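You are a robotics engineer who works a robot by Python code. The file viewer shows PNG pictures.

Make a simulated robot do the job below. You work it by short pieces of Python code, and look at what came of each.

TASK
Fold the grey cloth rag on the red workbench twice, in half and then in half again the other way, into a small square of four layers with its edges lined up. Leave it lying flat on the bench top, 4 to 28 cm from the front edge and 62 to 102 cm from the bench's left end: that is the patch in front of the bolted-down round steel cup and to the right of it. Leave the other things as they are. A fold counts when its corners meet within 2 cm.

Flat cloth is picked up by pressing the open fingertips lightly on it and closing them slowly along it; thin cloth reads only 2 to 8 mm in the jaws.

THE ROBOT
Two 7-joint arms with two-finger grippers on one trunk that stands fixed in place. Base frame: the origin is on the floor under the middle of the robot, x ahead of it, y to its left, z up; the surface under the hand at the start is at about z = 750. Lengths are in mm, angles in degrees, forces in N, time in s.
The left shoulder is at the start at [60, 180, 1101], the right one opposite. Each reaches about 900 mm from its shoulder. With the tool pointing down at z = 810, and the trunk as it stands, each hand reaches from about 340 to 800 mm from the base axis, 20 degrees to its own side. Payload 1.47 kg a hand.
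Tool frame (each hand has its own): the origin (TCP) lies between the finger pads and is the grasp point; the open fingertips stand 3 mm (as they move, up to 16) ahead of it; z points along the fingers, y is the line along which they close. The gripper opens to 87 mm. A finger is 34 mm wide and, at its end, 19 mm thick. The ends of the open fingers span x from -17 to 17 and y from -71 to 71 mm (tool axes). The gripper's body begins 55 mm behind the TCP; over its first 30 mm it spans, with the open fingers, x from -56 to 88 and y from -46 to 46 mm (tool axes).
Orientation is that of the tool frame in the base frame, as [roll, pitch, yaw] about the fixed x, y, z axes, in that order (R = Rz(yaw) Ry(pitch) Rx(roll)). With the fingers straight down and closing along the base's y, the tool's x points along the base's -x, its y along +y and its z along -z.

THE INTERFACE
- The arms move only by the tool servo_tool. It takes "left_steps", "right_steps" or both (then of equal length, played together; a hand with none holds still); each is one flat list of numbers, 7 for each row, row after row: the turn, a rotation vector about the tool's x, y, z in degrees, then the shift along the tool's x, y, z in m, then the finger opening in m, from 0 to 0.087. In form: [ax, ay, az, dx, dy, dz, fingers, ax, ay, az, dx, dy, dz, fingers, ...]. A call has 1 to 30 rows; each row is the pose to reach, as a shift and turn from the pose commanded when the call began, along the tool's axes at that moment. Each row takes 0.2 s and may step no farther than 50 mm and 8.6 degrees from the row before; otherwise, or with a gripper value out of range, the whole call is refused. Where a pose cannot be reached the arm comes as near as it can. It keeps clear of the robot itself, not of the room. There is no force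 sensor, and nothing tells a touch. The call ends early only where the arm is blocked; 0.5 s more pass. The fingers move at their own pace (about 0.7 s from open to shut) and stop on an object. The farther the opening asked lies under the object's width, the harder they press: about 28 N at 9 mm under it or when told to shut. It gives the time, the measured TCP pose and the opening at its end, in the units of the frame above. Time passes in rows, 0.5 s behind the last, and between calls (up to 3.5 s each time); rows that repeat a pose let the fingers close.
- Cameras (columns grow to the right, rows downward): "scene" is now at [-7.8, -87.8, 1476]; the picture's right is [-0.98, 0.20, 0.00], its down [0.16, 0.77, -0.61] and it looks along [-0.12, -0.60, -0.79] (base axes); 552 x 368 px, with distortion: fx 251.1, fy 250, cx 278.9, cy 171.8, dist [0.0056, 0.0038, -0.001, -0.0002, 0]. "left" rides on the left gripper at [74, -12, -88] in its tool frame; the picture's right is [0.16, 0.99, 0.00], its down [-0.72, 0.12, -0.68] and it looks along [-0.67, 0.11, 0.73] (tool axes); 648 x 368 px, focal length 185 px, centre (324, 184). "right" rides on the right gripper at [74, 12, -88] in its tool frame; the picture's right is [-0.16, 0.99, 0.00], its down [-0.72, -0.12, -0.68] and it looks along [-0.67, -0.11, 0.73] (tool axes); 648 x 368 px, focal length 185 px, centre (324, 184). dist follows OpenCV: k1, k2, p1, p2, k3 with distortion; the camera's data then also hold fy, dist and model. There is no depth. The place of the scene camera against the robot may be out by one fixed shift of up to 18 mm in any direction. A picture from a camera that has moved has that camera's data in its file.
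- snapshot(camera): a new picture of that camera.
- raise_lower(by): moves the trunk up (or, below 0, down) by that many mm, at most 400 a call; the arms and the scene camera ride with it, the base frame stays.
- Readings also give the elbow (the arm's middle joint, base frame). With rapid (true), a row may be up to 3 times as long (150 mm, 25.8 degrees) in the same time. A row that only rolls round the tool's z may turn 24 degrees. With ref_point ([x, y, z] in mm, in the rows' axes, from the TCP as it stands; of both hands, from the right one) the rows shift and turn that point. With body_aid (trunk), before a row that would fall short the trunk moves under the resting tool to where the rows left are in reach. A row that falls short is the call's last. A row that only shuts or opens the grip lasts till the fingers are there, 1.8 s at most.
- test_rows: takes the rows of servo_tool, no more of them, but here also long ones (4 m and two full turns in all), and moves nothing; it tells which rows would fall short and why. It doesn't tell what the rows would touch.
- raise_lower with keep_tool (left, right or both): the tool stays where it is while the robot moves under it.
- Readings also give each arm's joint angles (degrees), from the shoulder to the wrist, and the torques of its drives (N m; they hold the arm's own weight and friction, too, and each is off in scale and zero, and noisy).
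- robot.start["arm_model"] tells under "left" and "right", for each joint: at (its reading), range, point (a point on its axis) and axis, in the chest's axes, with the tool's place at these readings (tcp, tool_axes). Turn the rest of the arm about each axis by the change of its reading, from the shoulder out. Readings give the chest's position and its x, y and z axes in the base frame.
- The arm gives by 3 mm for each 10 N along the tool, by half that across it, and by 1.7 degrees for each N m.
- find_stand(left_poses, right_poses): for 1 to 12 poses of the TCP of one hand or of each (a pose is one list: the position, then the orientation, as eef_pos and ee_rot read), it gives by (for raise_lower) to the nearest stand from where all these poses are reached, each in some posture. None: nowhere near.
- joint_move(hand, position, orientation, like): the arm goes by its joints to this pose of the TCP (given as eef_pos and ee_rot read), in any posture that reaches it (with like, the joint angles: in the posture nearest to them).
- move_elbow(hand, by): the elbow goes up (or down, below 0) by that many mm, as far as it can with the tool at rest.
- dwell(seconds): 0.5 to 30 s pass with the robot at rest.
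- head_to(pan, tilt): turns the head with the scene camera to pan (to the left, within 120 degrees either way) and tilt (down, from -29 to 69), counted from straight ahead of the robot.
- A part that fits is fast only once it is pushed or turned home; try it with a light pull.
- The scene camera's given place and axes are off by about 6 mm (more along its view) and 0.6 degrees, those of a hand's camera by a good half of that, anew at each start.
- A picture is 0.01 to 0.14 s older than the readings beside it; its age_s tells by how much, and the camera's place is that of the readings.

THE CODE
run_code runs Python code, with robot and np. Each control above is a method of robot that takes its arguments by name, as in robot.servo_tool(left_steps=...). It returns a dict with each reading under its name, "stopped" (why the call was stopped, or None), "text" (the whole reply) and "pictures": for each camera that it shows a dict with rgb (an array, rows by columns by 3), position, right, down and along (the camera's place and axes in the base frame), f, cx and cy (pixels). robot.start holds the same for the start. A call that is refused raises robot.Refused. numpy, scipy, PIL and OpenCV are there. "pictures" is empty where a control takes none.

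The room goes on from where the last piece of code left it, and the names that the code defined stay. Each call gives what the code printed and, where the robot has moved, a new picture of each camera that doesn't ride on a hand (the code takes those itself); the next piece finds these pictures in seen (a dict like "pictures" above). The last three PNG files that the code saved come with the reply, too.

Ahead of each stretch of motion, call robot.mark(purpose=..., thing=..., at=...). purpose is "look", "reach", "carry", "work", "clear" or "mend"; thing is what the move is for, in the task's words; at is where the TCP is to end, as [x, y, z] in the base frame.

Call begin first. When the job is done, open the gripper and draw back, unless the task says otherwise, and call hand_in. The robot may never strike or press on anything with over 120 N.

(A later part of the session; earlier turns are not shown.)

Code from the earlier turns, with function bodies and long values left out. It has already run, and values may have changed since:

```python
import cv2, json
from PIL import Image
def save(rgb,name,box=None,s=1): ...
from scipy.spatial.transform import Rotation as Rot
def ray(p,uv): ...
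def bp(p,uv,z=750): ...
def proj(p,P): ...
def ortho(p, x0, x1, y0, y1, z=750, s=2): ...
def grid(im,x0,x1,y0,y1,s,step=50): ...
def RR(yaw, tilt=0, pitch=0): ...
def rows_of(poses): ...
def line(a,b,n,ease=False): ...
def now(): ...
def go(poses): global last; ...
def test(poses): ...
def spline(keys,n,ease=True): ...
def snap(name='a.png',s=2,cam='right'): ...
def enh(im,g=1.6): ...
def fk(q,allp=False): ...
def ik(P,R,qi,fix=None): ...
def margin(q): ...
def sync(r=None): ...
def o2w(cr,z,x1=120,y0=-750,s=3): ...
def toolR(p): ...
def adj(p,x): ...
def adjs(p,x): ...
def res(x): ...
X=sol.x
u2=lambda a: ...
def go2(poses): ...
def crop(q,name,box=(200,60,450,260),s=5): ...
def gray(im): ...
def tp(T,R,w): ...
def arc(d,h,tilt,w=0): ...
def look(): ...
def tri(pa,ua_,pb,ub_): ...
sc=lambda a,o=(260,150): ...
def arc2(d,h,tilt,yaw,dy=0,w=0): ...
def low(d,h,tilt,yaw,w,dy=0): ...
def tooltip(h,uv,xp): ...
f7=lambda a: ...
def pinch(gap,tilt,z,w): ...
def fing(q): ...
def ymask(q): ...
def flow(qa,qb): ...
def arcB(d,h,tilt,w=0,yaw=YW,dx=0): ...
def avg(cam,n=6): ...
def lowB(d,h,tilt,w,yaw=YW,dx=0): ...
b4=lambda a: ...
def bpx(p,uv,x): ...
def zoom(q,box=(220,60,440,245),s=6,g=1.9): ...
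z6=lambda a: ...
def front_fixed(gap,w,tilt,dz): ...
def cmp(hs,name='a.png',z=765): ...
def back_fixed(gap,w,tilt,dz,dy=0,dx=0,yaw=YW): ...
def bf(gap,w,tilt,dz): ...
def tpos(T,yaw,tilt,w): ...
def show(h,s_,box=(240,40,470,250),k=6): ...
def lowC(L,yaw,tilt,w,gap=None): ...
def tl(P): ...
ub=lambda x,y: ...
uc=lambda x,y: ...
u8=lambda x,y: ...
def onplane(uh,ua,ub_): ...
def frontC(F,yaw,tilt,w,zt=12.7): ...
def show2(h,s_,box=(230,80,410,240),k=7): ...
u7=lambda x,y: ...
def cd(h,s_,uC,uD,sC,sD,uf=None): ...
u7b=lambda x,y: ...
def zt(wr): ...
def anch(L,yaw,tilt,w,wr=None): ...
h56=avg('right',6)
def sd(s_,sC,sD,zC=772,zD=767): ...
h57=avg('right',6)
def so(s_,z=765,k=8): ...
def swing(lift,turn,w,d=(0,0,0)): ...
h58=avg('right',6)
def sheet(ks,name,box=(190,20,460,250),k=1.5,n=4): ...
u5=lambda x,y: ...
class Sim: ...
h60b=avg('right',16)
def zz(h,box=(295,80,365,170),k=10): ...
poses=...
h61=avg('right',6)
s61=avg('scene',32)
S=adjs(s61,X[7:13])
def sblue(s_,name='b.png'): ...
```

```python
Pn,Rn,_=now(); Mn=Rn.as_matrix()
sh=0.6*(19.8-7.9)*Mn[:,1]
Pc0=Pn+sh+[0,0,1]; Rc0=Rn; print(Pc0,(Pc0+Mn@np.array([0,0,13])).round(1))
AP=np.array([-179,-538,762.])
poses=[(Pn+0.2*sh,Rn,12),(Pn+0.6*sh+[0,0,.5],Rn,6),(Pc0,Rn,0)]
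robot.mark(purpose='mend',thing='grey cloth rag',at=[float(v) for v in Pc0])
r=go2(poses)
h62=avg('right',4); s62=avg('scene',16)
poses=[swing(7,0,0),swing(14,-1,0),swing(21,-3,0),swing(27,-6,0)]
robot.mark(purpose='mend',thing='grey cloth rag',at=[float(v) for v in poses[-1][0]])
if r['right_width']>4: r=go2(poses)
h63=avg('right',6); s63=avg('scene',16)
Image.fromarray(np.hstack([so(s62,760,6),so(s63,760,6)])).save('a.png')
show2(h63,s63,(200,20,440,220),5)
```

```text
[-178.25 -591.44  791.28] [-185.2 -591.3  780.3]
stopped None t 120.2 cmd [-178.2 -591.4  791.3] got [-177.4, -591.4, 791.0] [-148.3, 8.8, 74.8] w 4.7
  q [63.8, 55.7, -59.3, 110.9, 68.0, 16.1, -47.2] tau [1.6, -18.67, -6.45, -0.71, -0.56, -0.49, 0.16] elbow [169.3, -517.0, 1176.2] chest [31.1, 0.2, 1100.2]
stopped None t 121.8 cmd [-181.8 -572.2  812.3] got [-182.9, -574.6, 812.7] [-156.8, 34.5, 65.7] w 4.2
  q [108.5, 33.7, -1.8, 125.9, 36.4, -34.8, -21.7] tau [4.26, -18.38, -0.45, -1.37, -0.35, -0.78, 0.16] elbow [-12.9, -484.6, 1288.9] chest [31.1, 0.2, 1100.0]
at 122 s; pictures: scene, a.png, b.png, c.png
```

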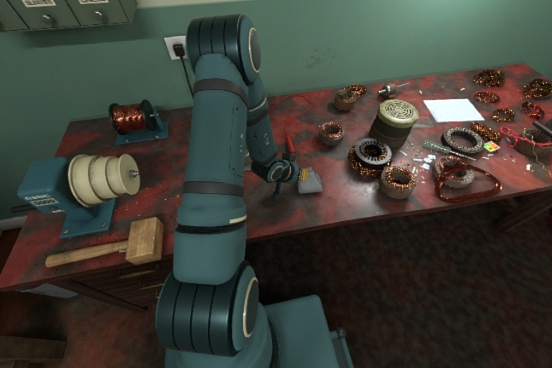

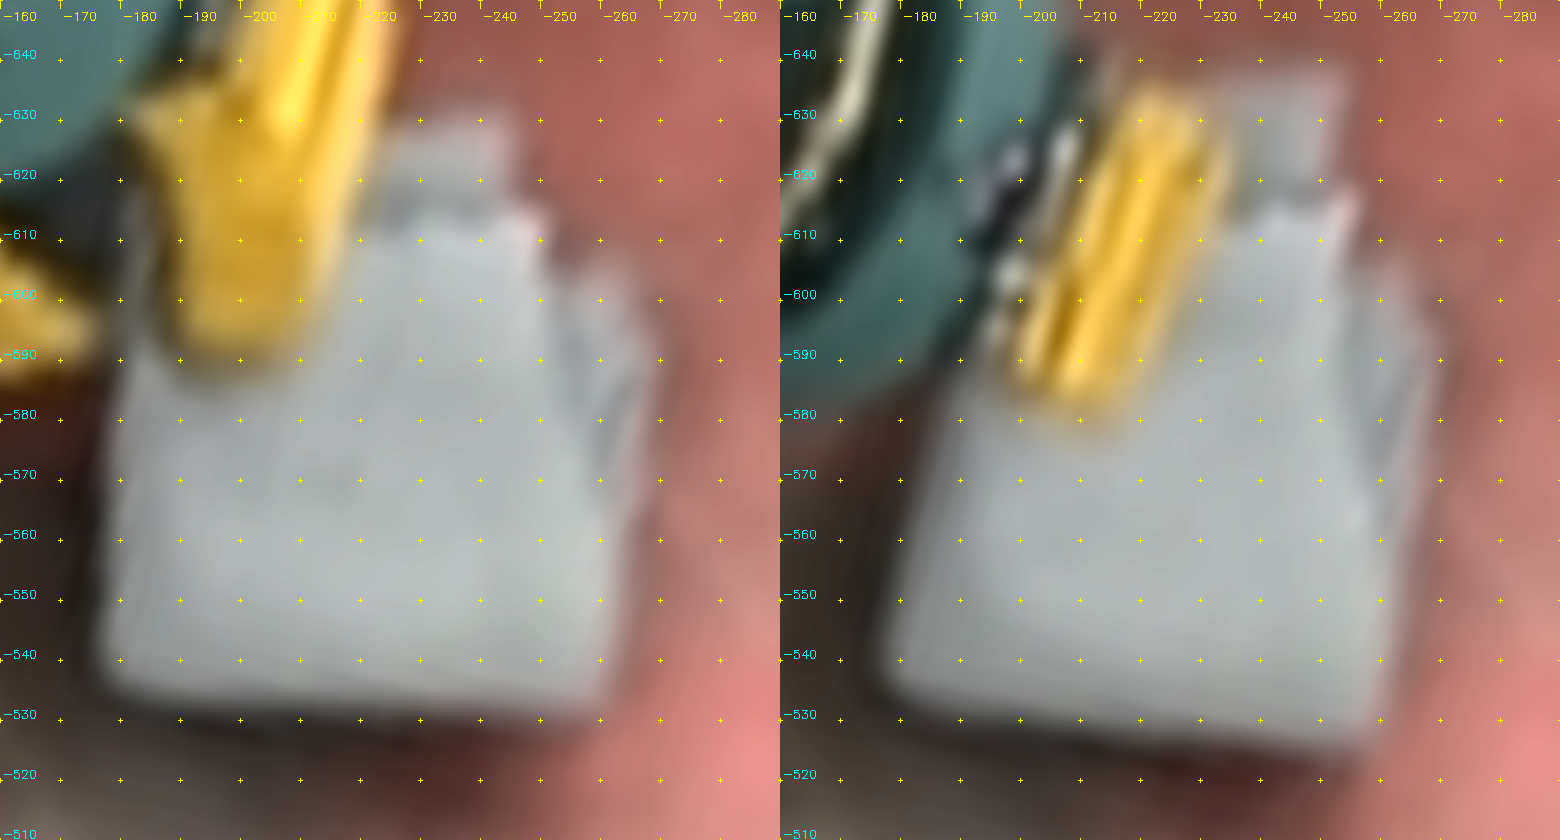

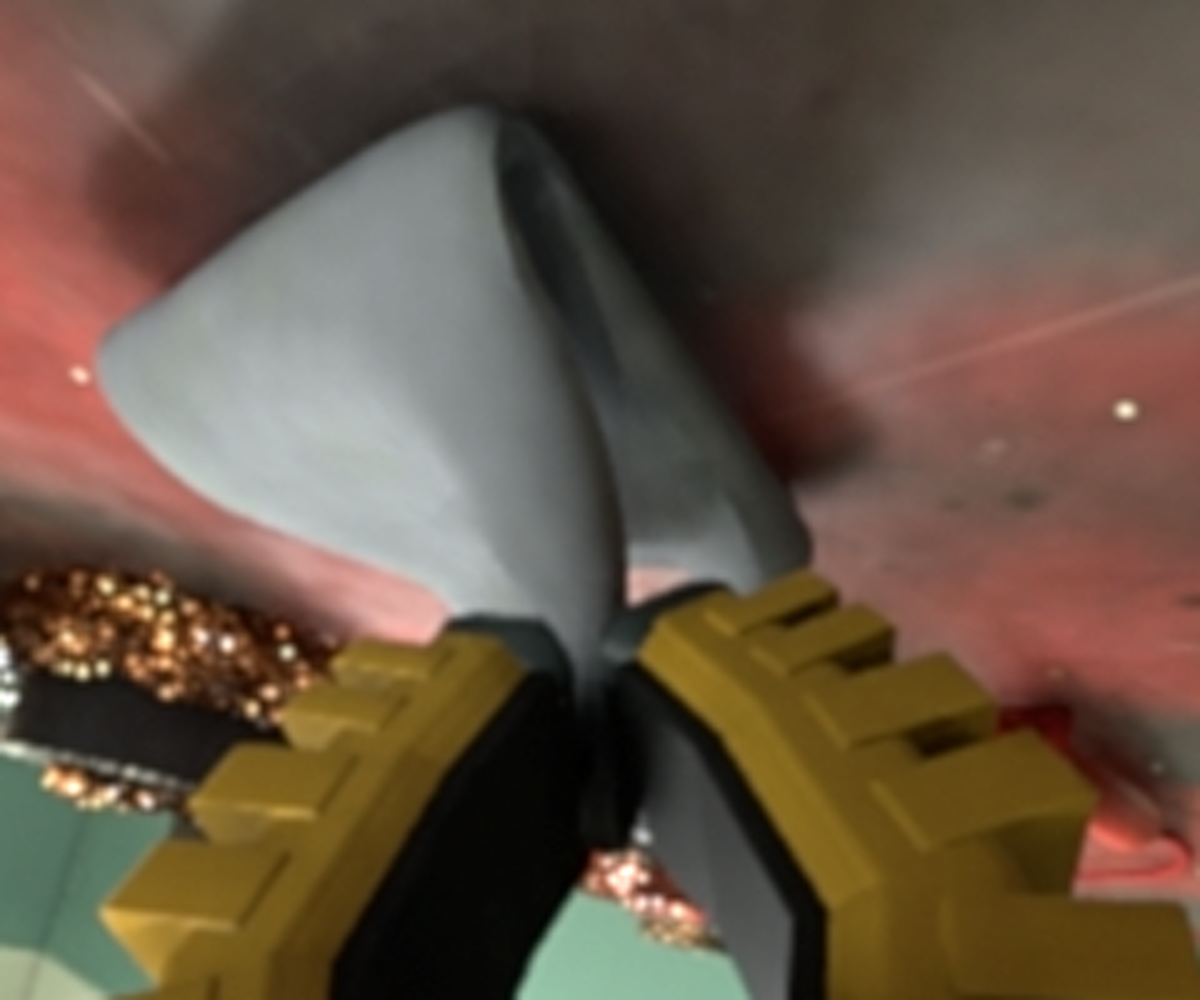

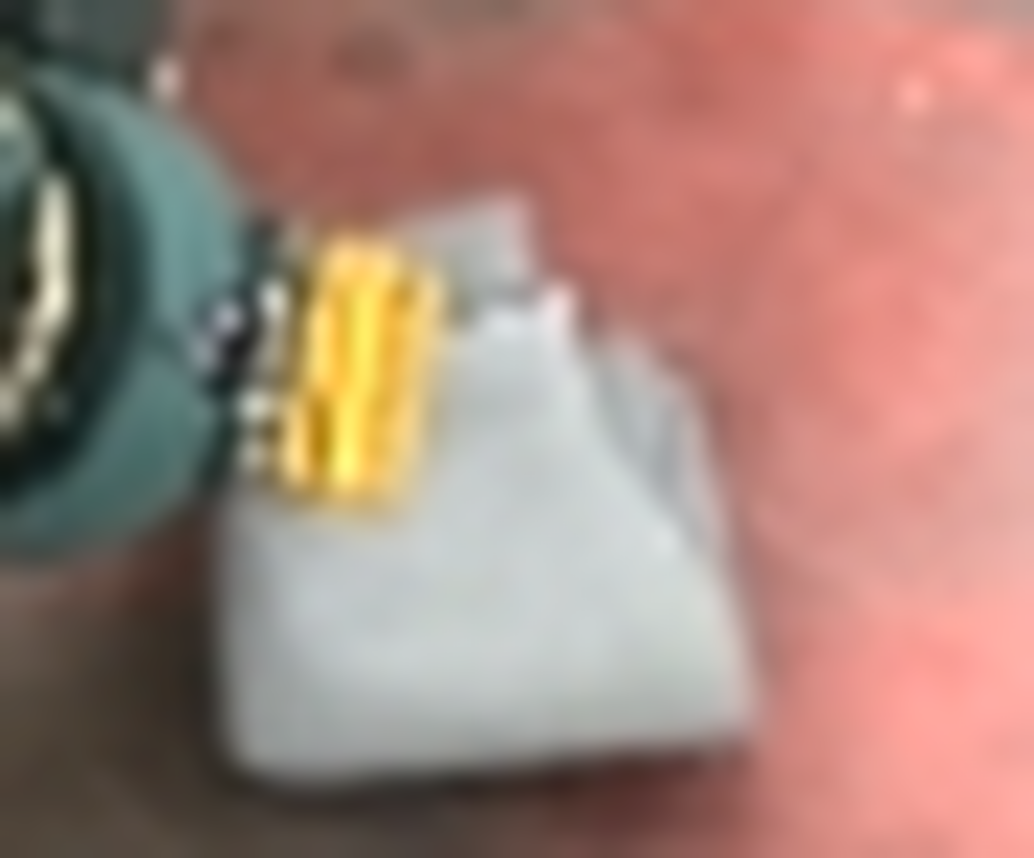

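```python
poses=[swing(28,-12,0),swing(27,-18,0),swing(21,-21,0),swing(14,-21,0),swing(7,-21,0),swing(1,-21,0)]
print(test(poses)['text'])
robot.mark(purpose='mend',thing='grey cloth rag',at=[float(v) for v in poses[-1][0]])
r=go2(poses)
h64=avg('right',6); s64=avg('scene',24)
Image.fromarray(np.hstack([so(s62,760,6),so(s64,760,6)])).save('a.png')
show2(h64,s64,(200,20,440,220),5)
```

```text
every row is in reach
every row is in reach
stopped None t 123.5 cmd [-197.3 -587.7  792.2] got [-196.6, -587.0, 791.2] [-148.7, 9.7, 54.0] w 4.2
  q [111.1, 39.4, 3.0, 103.0, 122.5, -34.0, -106.9] tau [4.22, -20.78, -0.35, -4.23, -0.69, -0.45, 0.18] elbow [-31.3, -497.7, 1258.8] chest [31.3, 0.2, 1100.3]
at 124 s; pictures: scene, a.png, b.png, c.png
```

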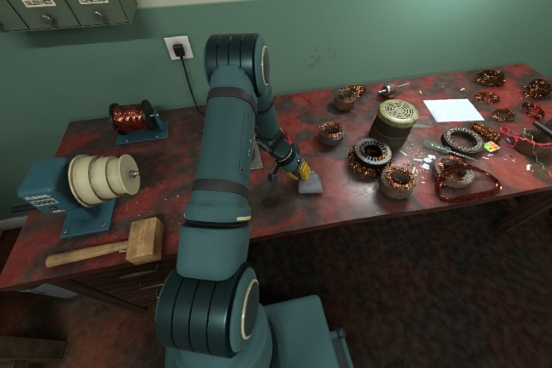

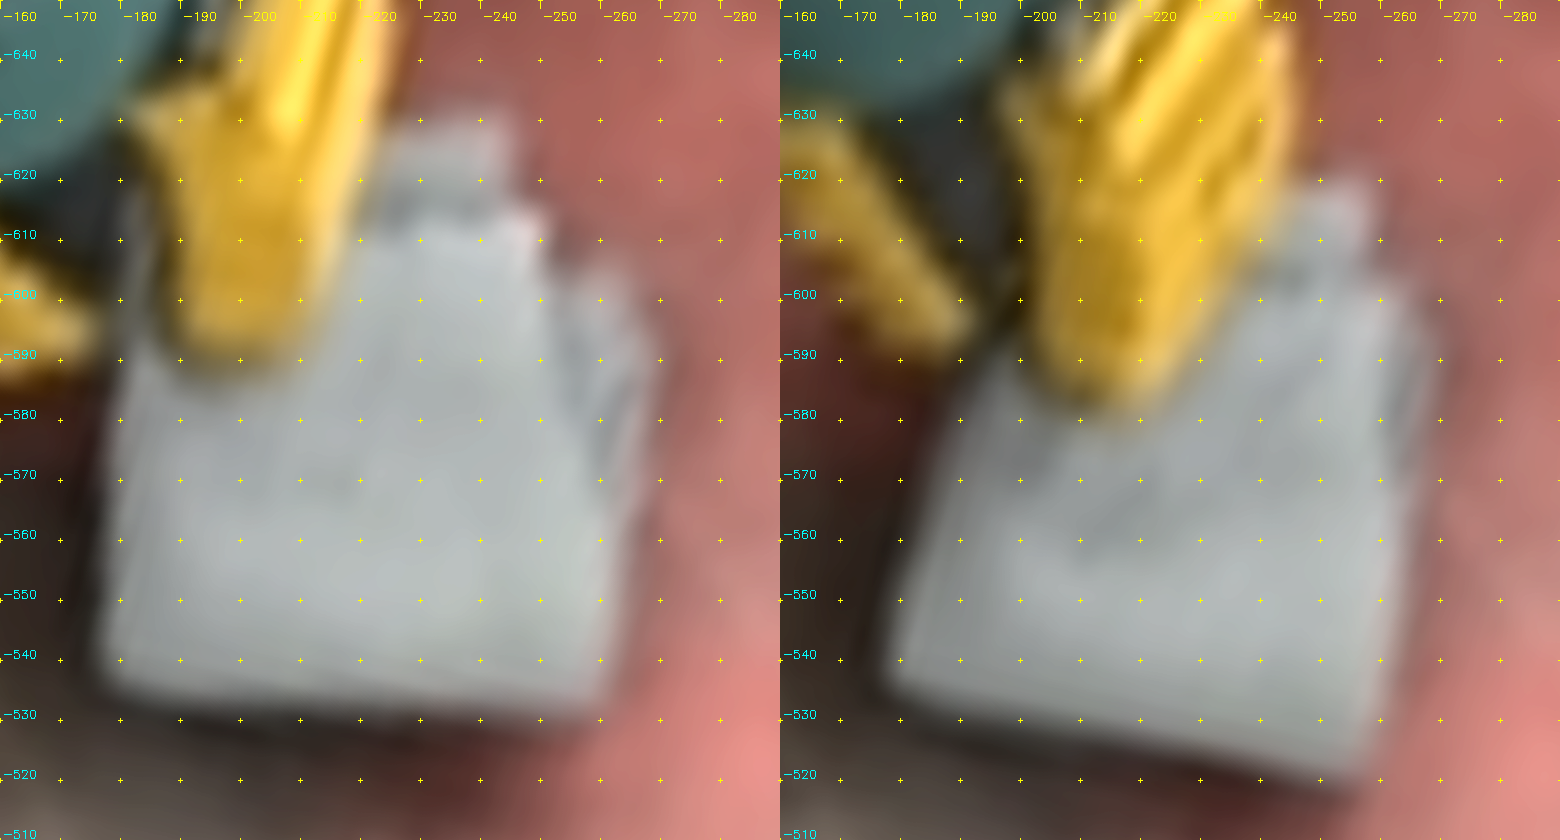

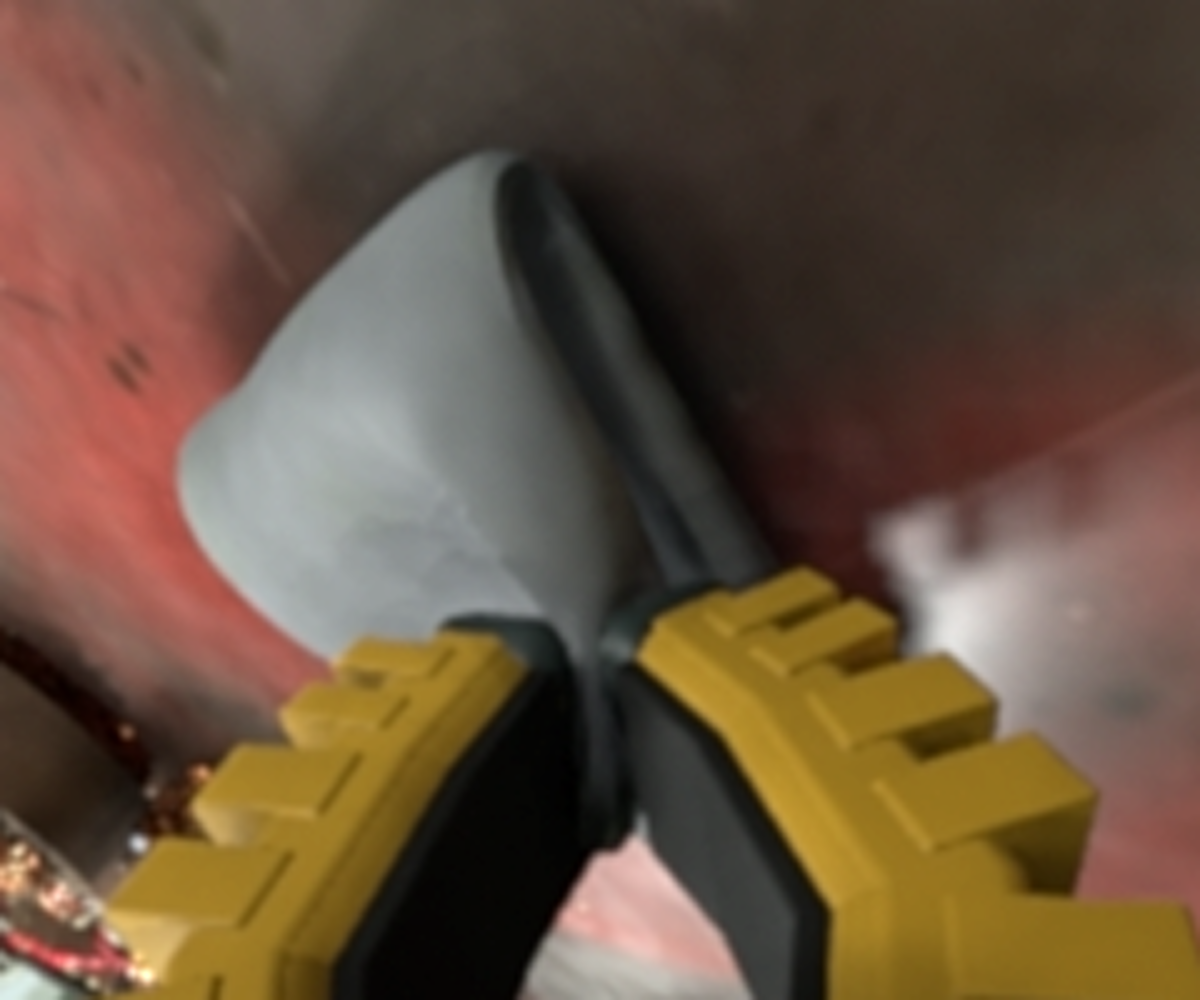

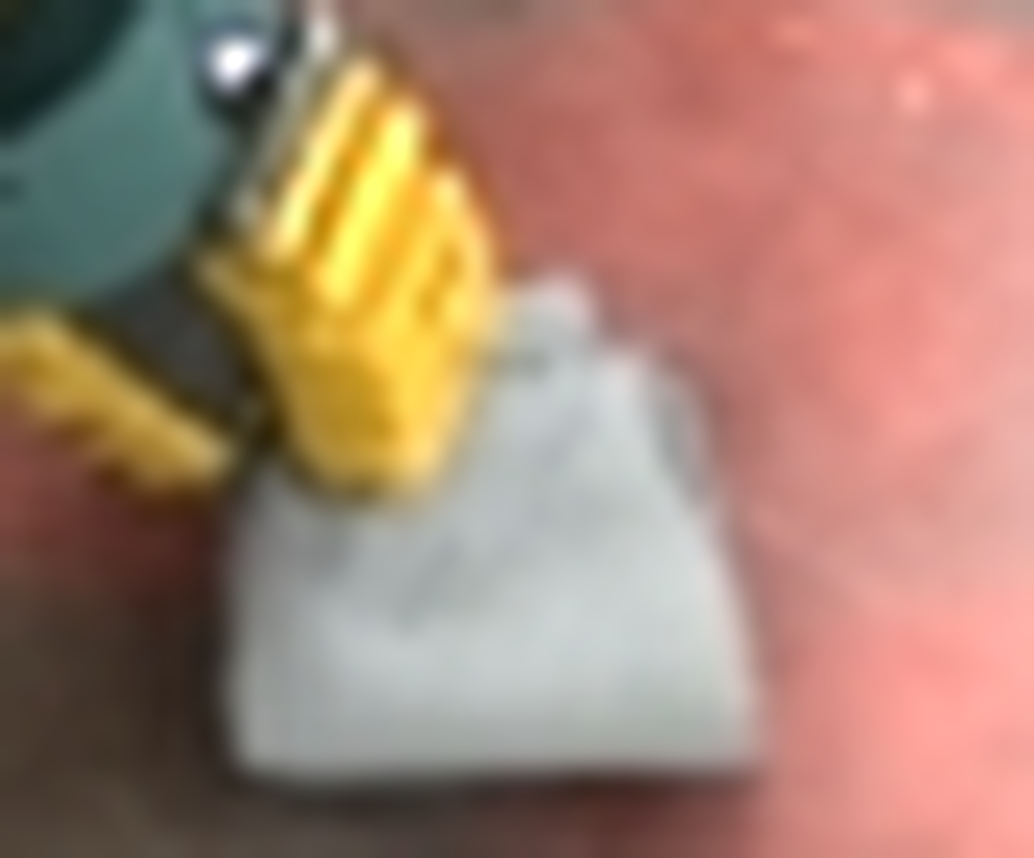

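```python
def swing2(lift,turn,yawturn,w,d=(0,0,0)):
    return (swing(lift,turn,w,d)[0],swing(lift,yawturn,w)[1],w)
poses=[swing2(8,-22,-22,0),swing2(15,-26,-24,0),swing2(18,-33,-28,0),swing2(14,-38,-31,0),swing2(7,-39,-31,0),swing2(1,-38,-31,0)]
print(test(poses)['text'])
robot.mark(purpose='mend',thing='grey cloth rag',at=[float(v) for v in poses[-1][0]])
r=go2(poses)
h65=avg('right',6); s65=avg('scene',24)
Image.fromarray(np.hstack([so(s64,760,6),so(s65,760,6)])).save('a.png')
show2(h65,s65,(200,20,440,220),5)
```

```text
every row is in reach
every row is in reach
stopped None t 125.2 cmd [-211.  -580.2  792.2] got [-209.9, -580.2, 792.5] [-148.6, 9.8, 43.9] w 4.2
  q [114.4, 40.7, 5.1, 99.6, 130.1, -38.6, -107.4] tau [4.02, -22.06, -0.46, -3.6, -0.71, -0.48, 0.19] elbow [-45.2, -494.6, 1254.5] chest [31.2, 0.1, 1100.3]
at 125 s; pictures: scene, a.png, b.png, c.png
```

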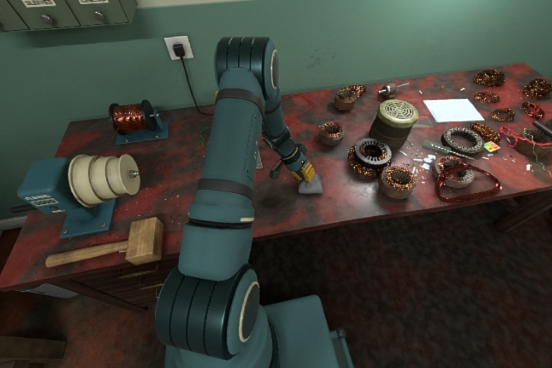

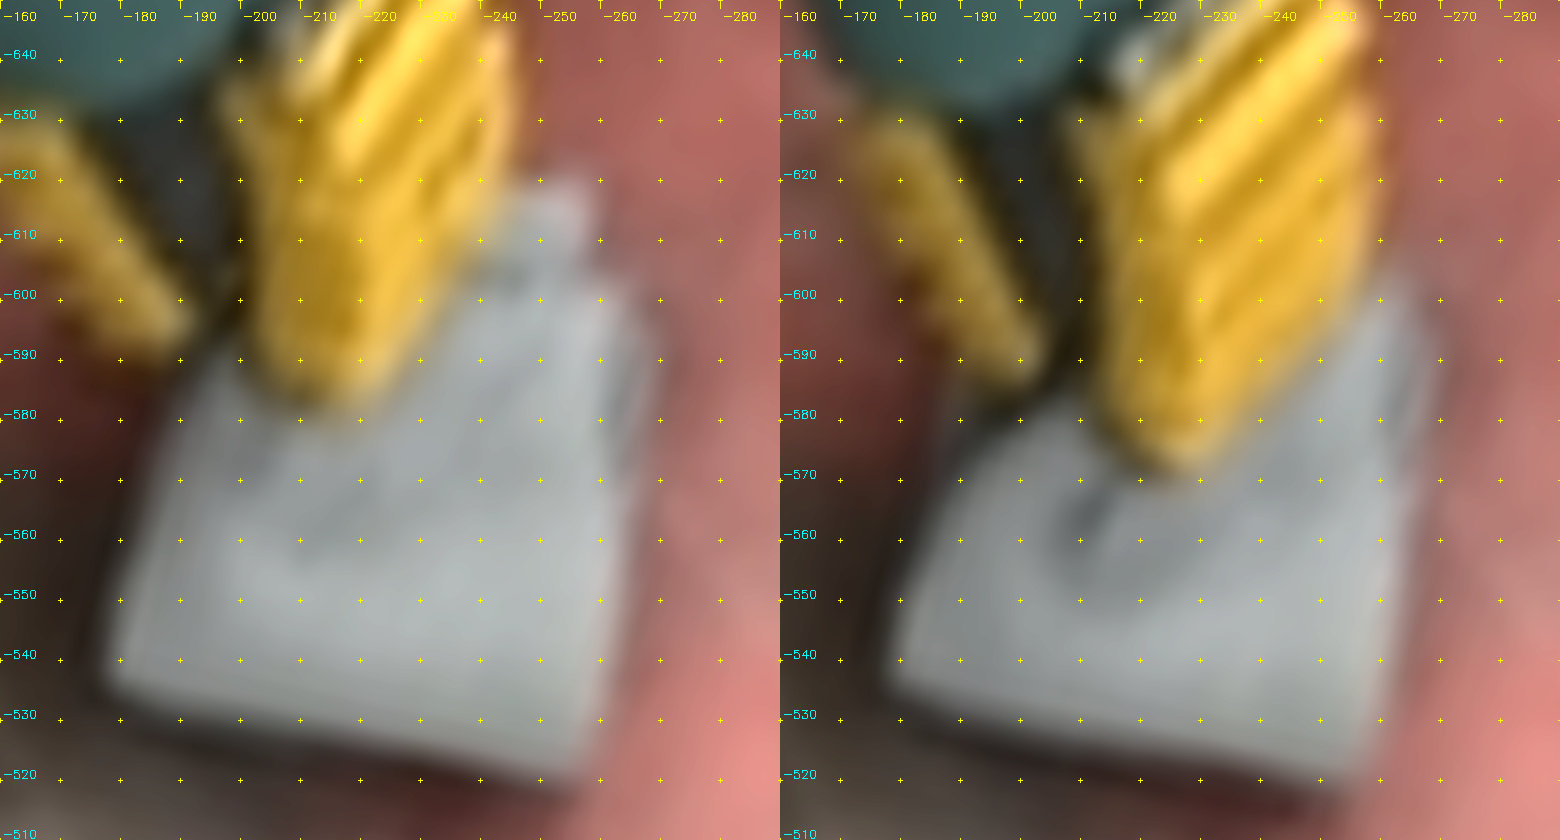

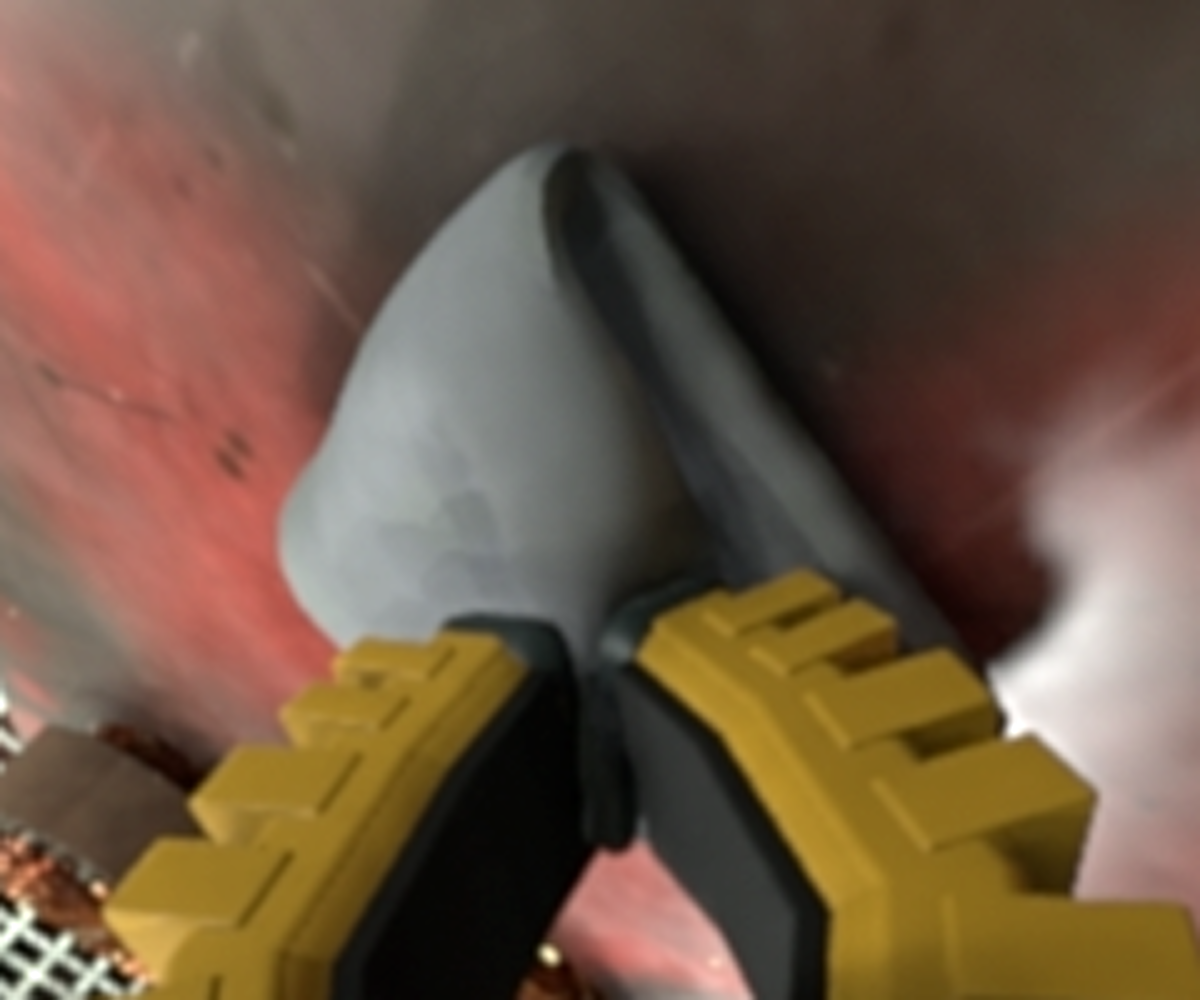

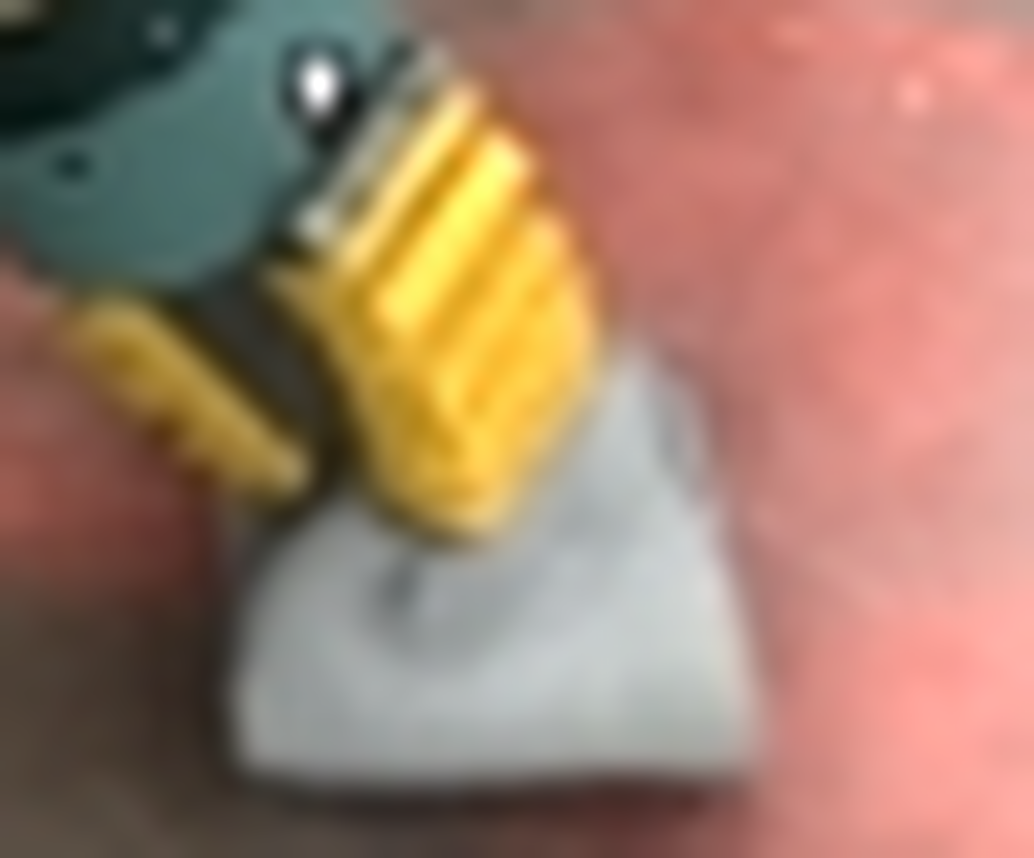

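```python
def swing3(lift,turn,yawturn,dt,w,d=(0,0,0),pl=None):
    P_,R_,_=swing(lift,turn,w,d); T_=P_+13*R_.as_matrix()[:,2]
    R2=swing(lift if pl is None else pl,yawturn,w)[1]*Rot.from_euler('x',dt,degrees=True)
    return (T_-13*R2.as_matrix()[:,2],R2,w)
poses=[swing3(9,-37,-31,3,0,pl=6),swing3(18,-36,-31,7,0,pl=11),swing3(27,-35,-31,11,0,pl=16),swing3(35,-35,-31,14,0,pl=21)]
print(test(poses)['text'])
robot.mark(purpose='mend',thing='grey cloth rag',at=[float(v) for v in poses[-1][0]])
r=go2(poses)
h66=avg('right',6); s66=avg('scene',24)
Image.fromarray(np.hstack([so(s64,760,6),so(s66,760,6)])).save('a.png')
show2(h66,s66,(200,20,440,220),5)
```

```text
every row is in reach
every row is in reach
stopped None t 126.5 cmd [-194.  -564.5  816.4] got [-192.5, -565.9, 817.1] [-140.4, 29.0, 41.9] w 4.2
  q [96.7, 38.8, -10.0, 108.3, 113.8, -40.6, -71.7] tau [3.2, -20.77, -1.75, -3.47, -0.65, -0.96, 0.15] elbow [22.1, -507.6, 1260.2] chest [31.0, 0.2, 1100.3]
at 126 s; pictures: scene, a.png, b.png, c.png
```

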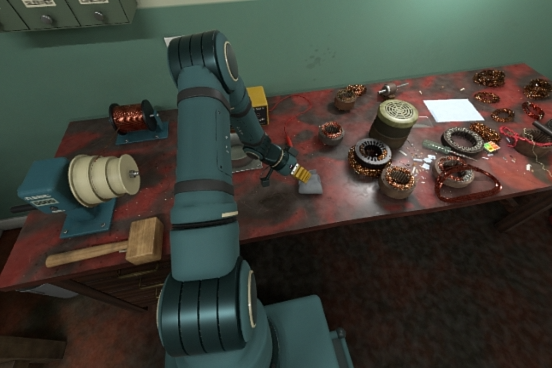

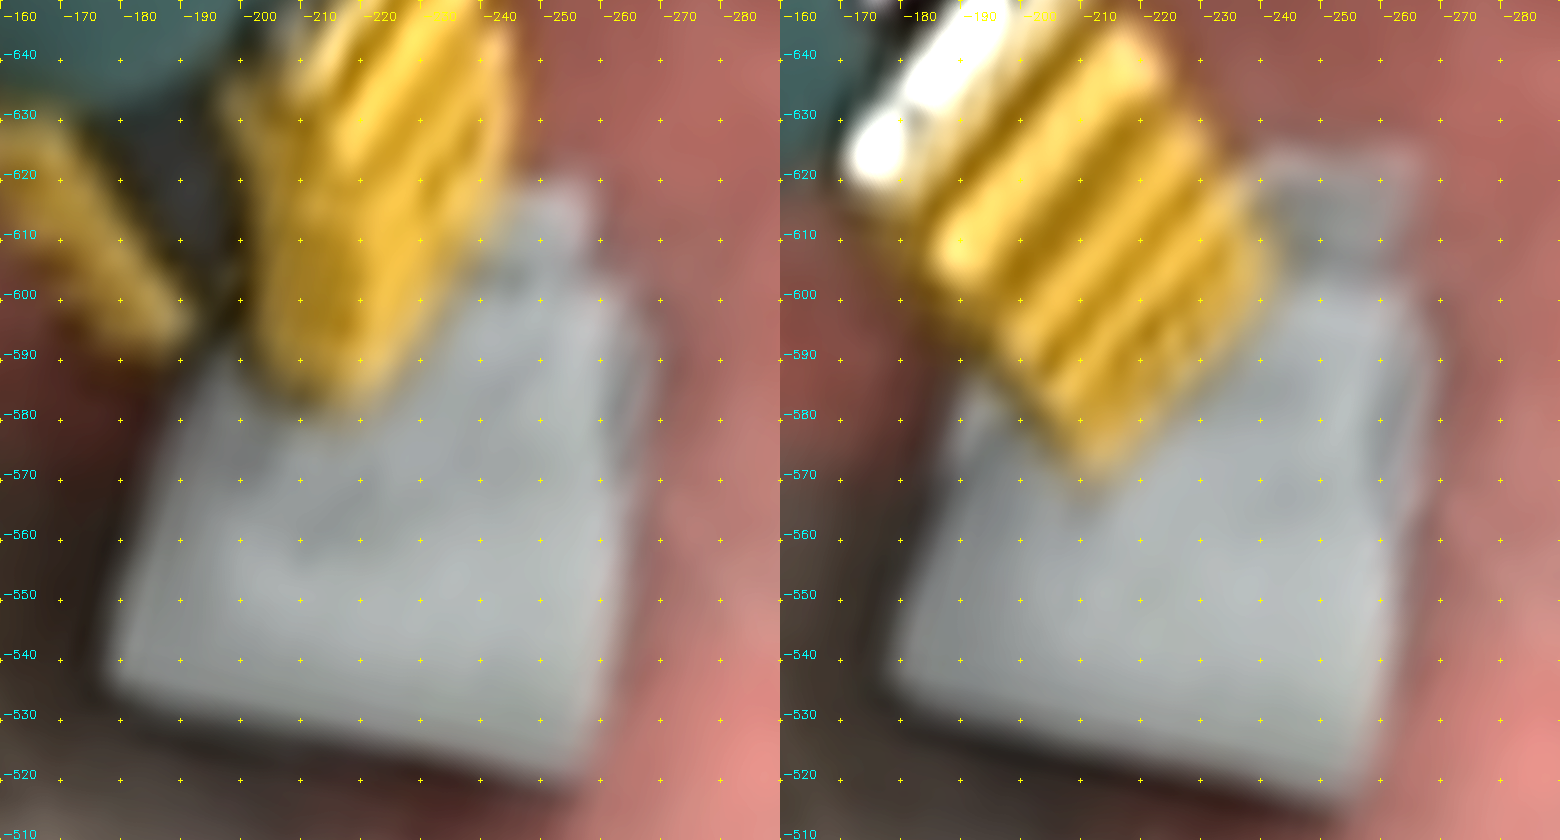

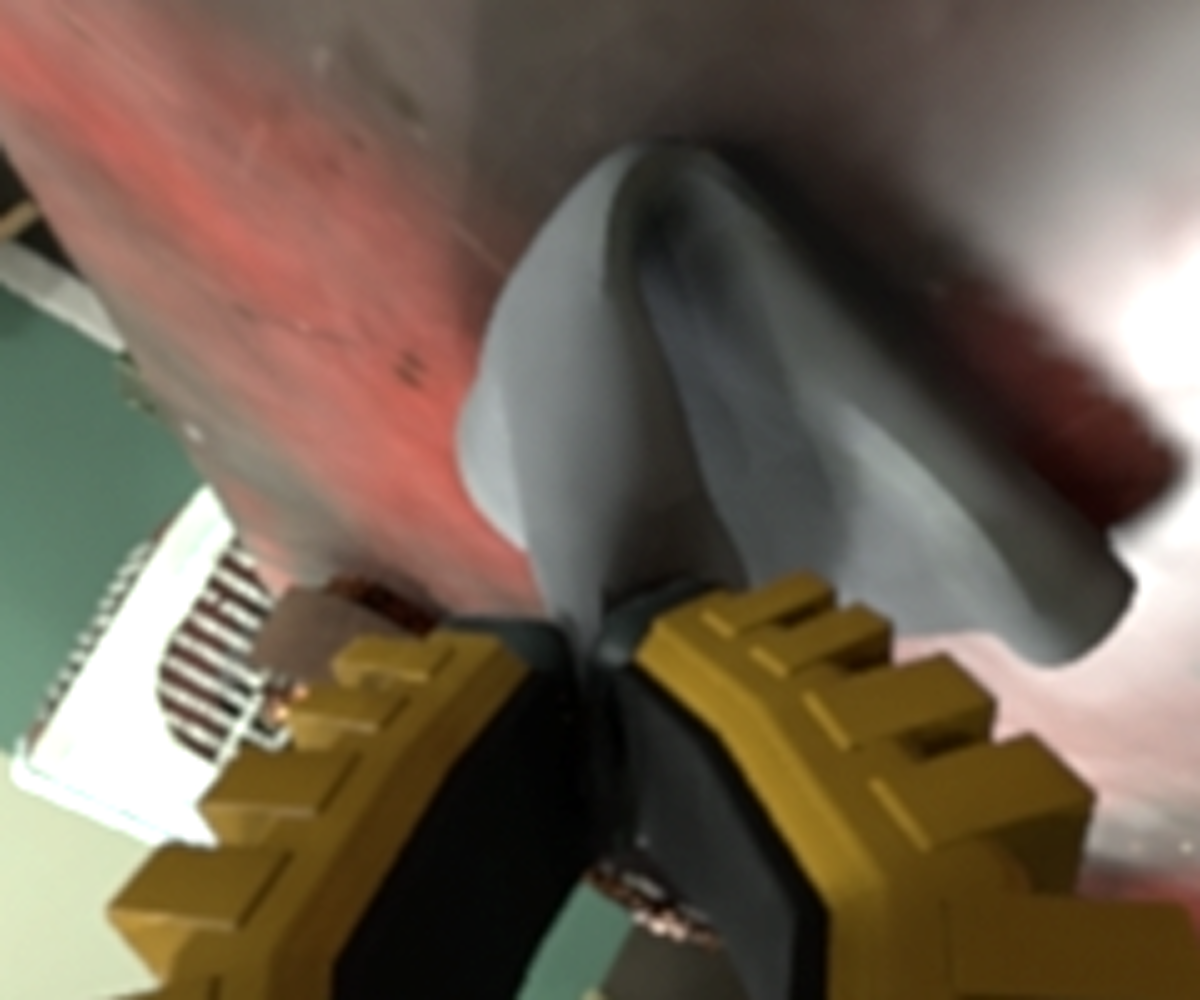

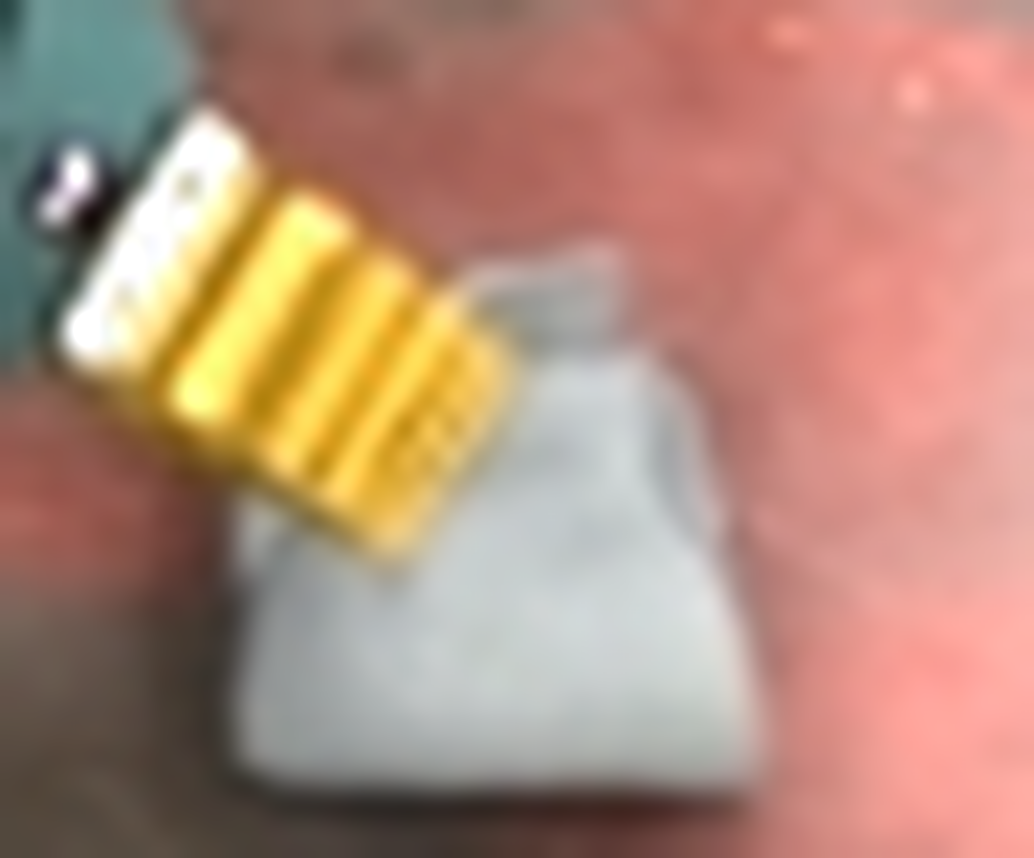

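```python
Pn,Rn,_=now(); un=np.array([-0.974,0.228,0])
poses=[(Pn+un*5+[0,-1,1],Rn,0),(Pn+un*10+[0,-2,1],Rn,0),(Pn+un*14+[0,-4,0],Rn,0)]
robot.mark(purpose='mend',thing='grey cloth rag',at=[float(v) for v in poses[-1][0]])
r=go2(poses)
h67=avg('right',6); s67=avg('scene',24)
Image.fromarray(np.hstack([so(s66,760,6),so(s67,760,6)])).save('a.png')
show2(h67,s67,(200,20,440,220),5)
```

```text
stopped None t 127.3 cmd [-207.6 -565.3  816.4] got [-207.1, -564.4, 815.0] [-140.3, 28.9, 42.1] w 4.2
  q [98.0, 39.4, -10.4, 107.5, 113.5, -39.7, -72.9] tau [3.53, -20.93, -1.7, -3.36, -0.53, -0.78, 0.11] elbow [15.1, -508.7, 1254.0] chest [31.1, 0.1, 1100.3]
at 127 s; pictures: scene, a.png, b.png, c.png
```

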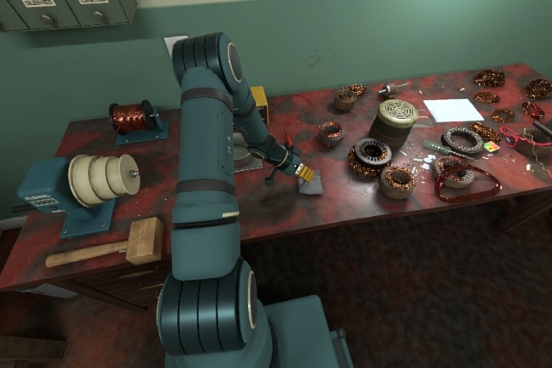

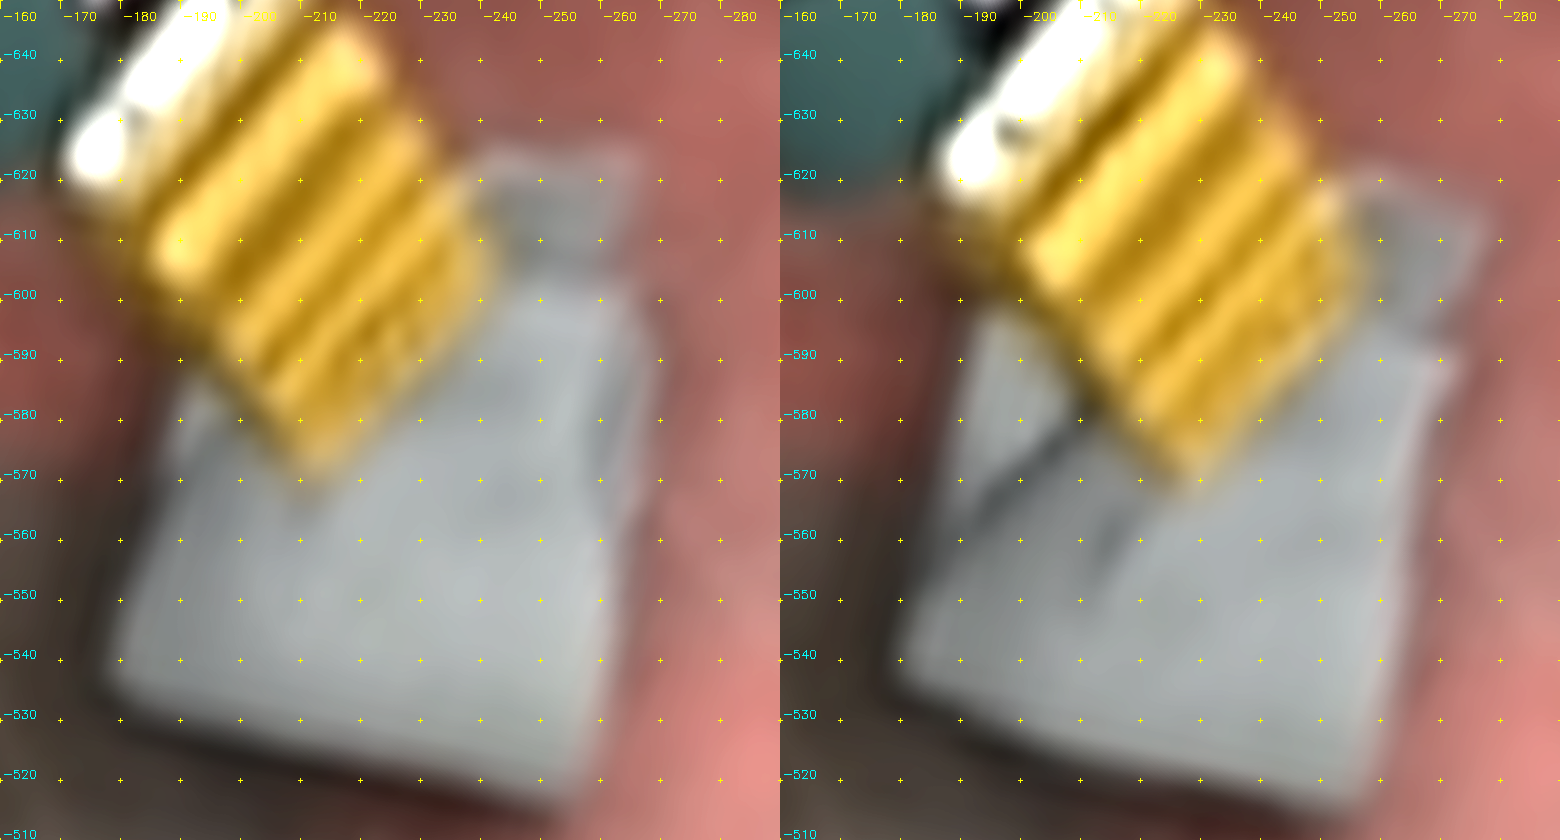

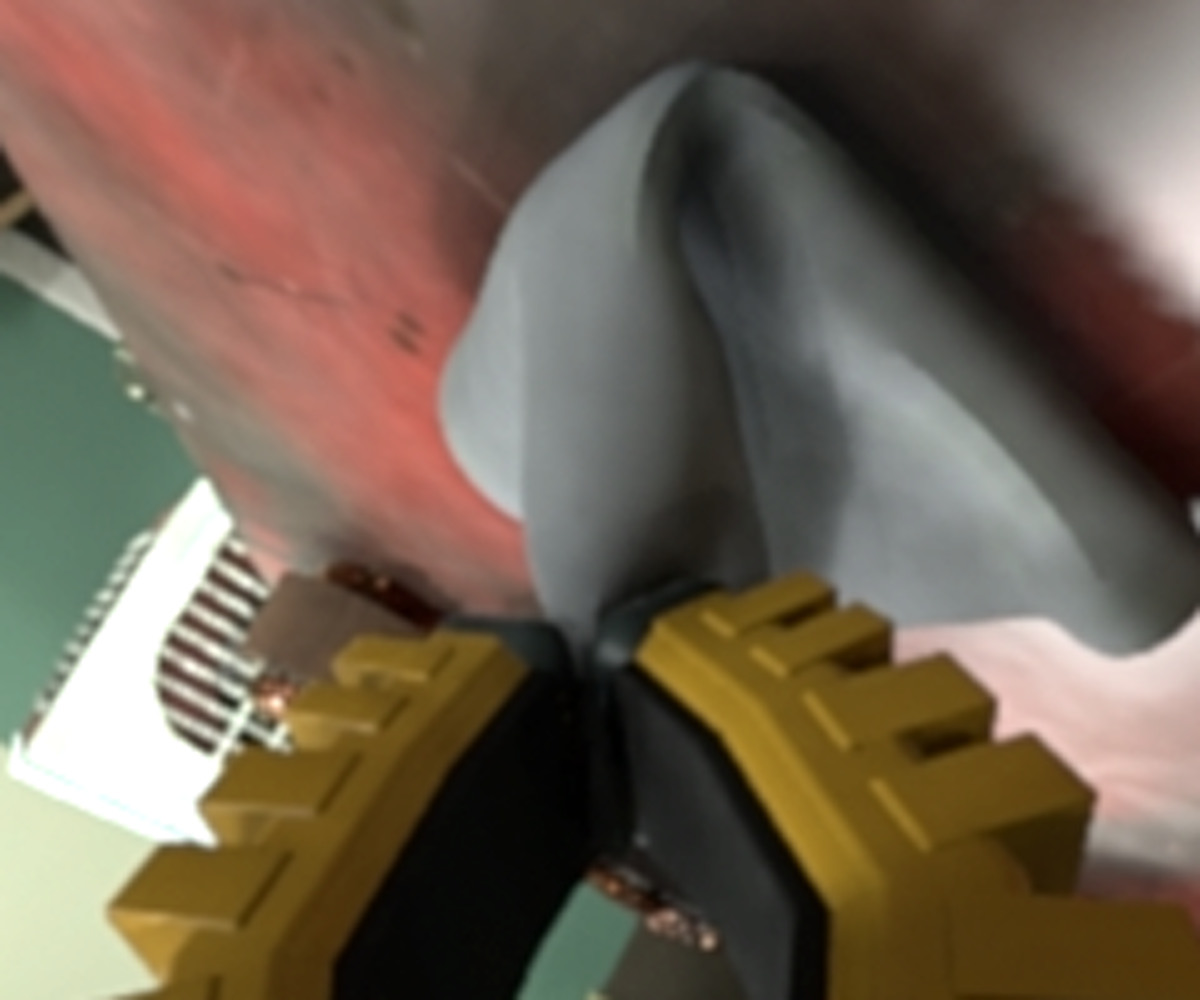

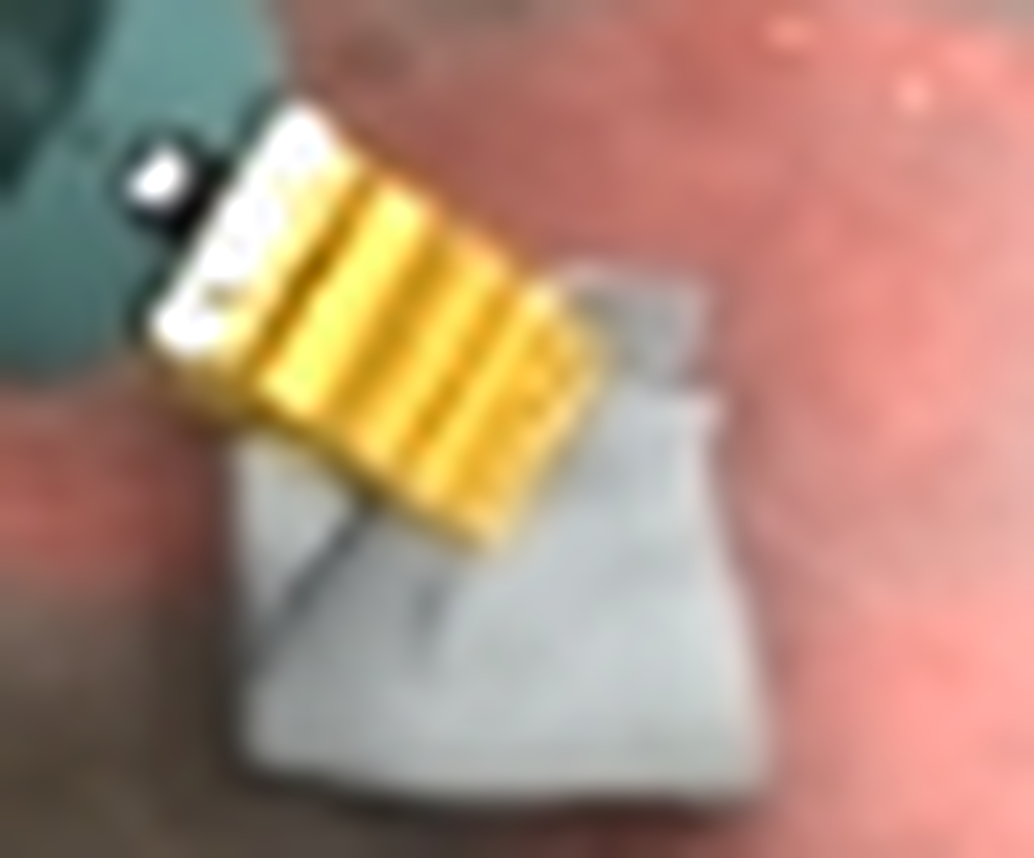

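```python
def tp3(T_,pl,yawturn,dt,w):
    R2=swing(pl,yawturn,w)[1]*Rot.from_euler('x',dt,degrees=True)
    return (np.array(T_,float)-13*R2.as_matrix()[:,2],R2,w)
Pn,Rn,_=now(); print(Pn+13*Rn.as_matrix()[:,2])
poses=[tp3([-218,-566,799],15,-30,14,0),tp3([-217,-573,791],9,-28,13,0),tp3([-213,-580,786],4,-25,12,0),tp3([-208,-584,784],2,-21,12,0)]
print(test(poses)['text'])
robot.mark(purpose='mend',thing='grey cloth rag',at=[float(v) for v in poses[-1][0]])
r=go2(poses)
h68=avg('right',6); s68=avg('scene',24)
Image.fromarray(np.hstack([so(s64,760,6),so(s68,760,6)])).save('a.png')
show2(h68,s68,(200,20,440,220),5)
```

```text
[-216.77 -562.4   807.59]
every row is in reach
every row is in reach
stopped None t 128.4 cmd [-199.8 -587.8  793.4] got [-199.6, -587.7, 793.7] [-136.8, 10.5, 53.9] w 4.2
  q [104.9, 43.0, -1.1, 98.7, 122.0, -45.5, -103.1] tau [3.83, -21.96, -0.85, -3.5, -0.78, -0.66, 0.21] elbow [-13.2, -510.8, 1234.7] chest [31.3, 0.2, 1100.3]
at 128 s; pictures: scene, a.png, b.png, c.png
```

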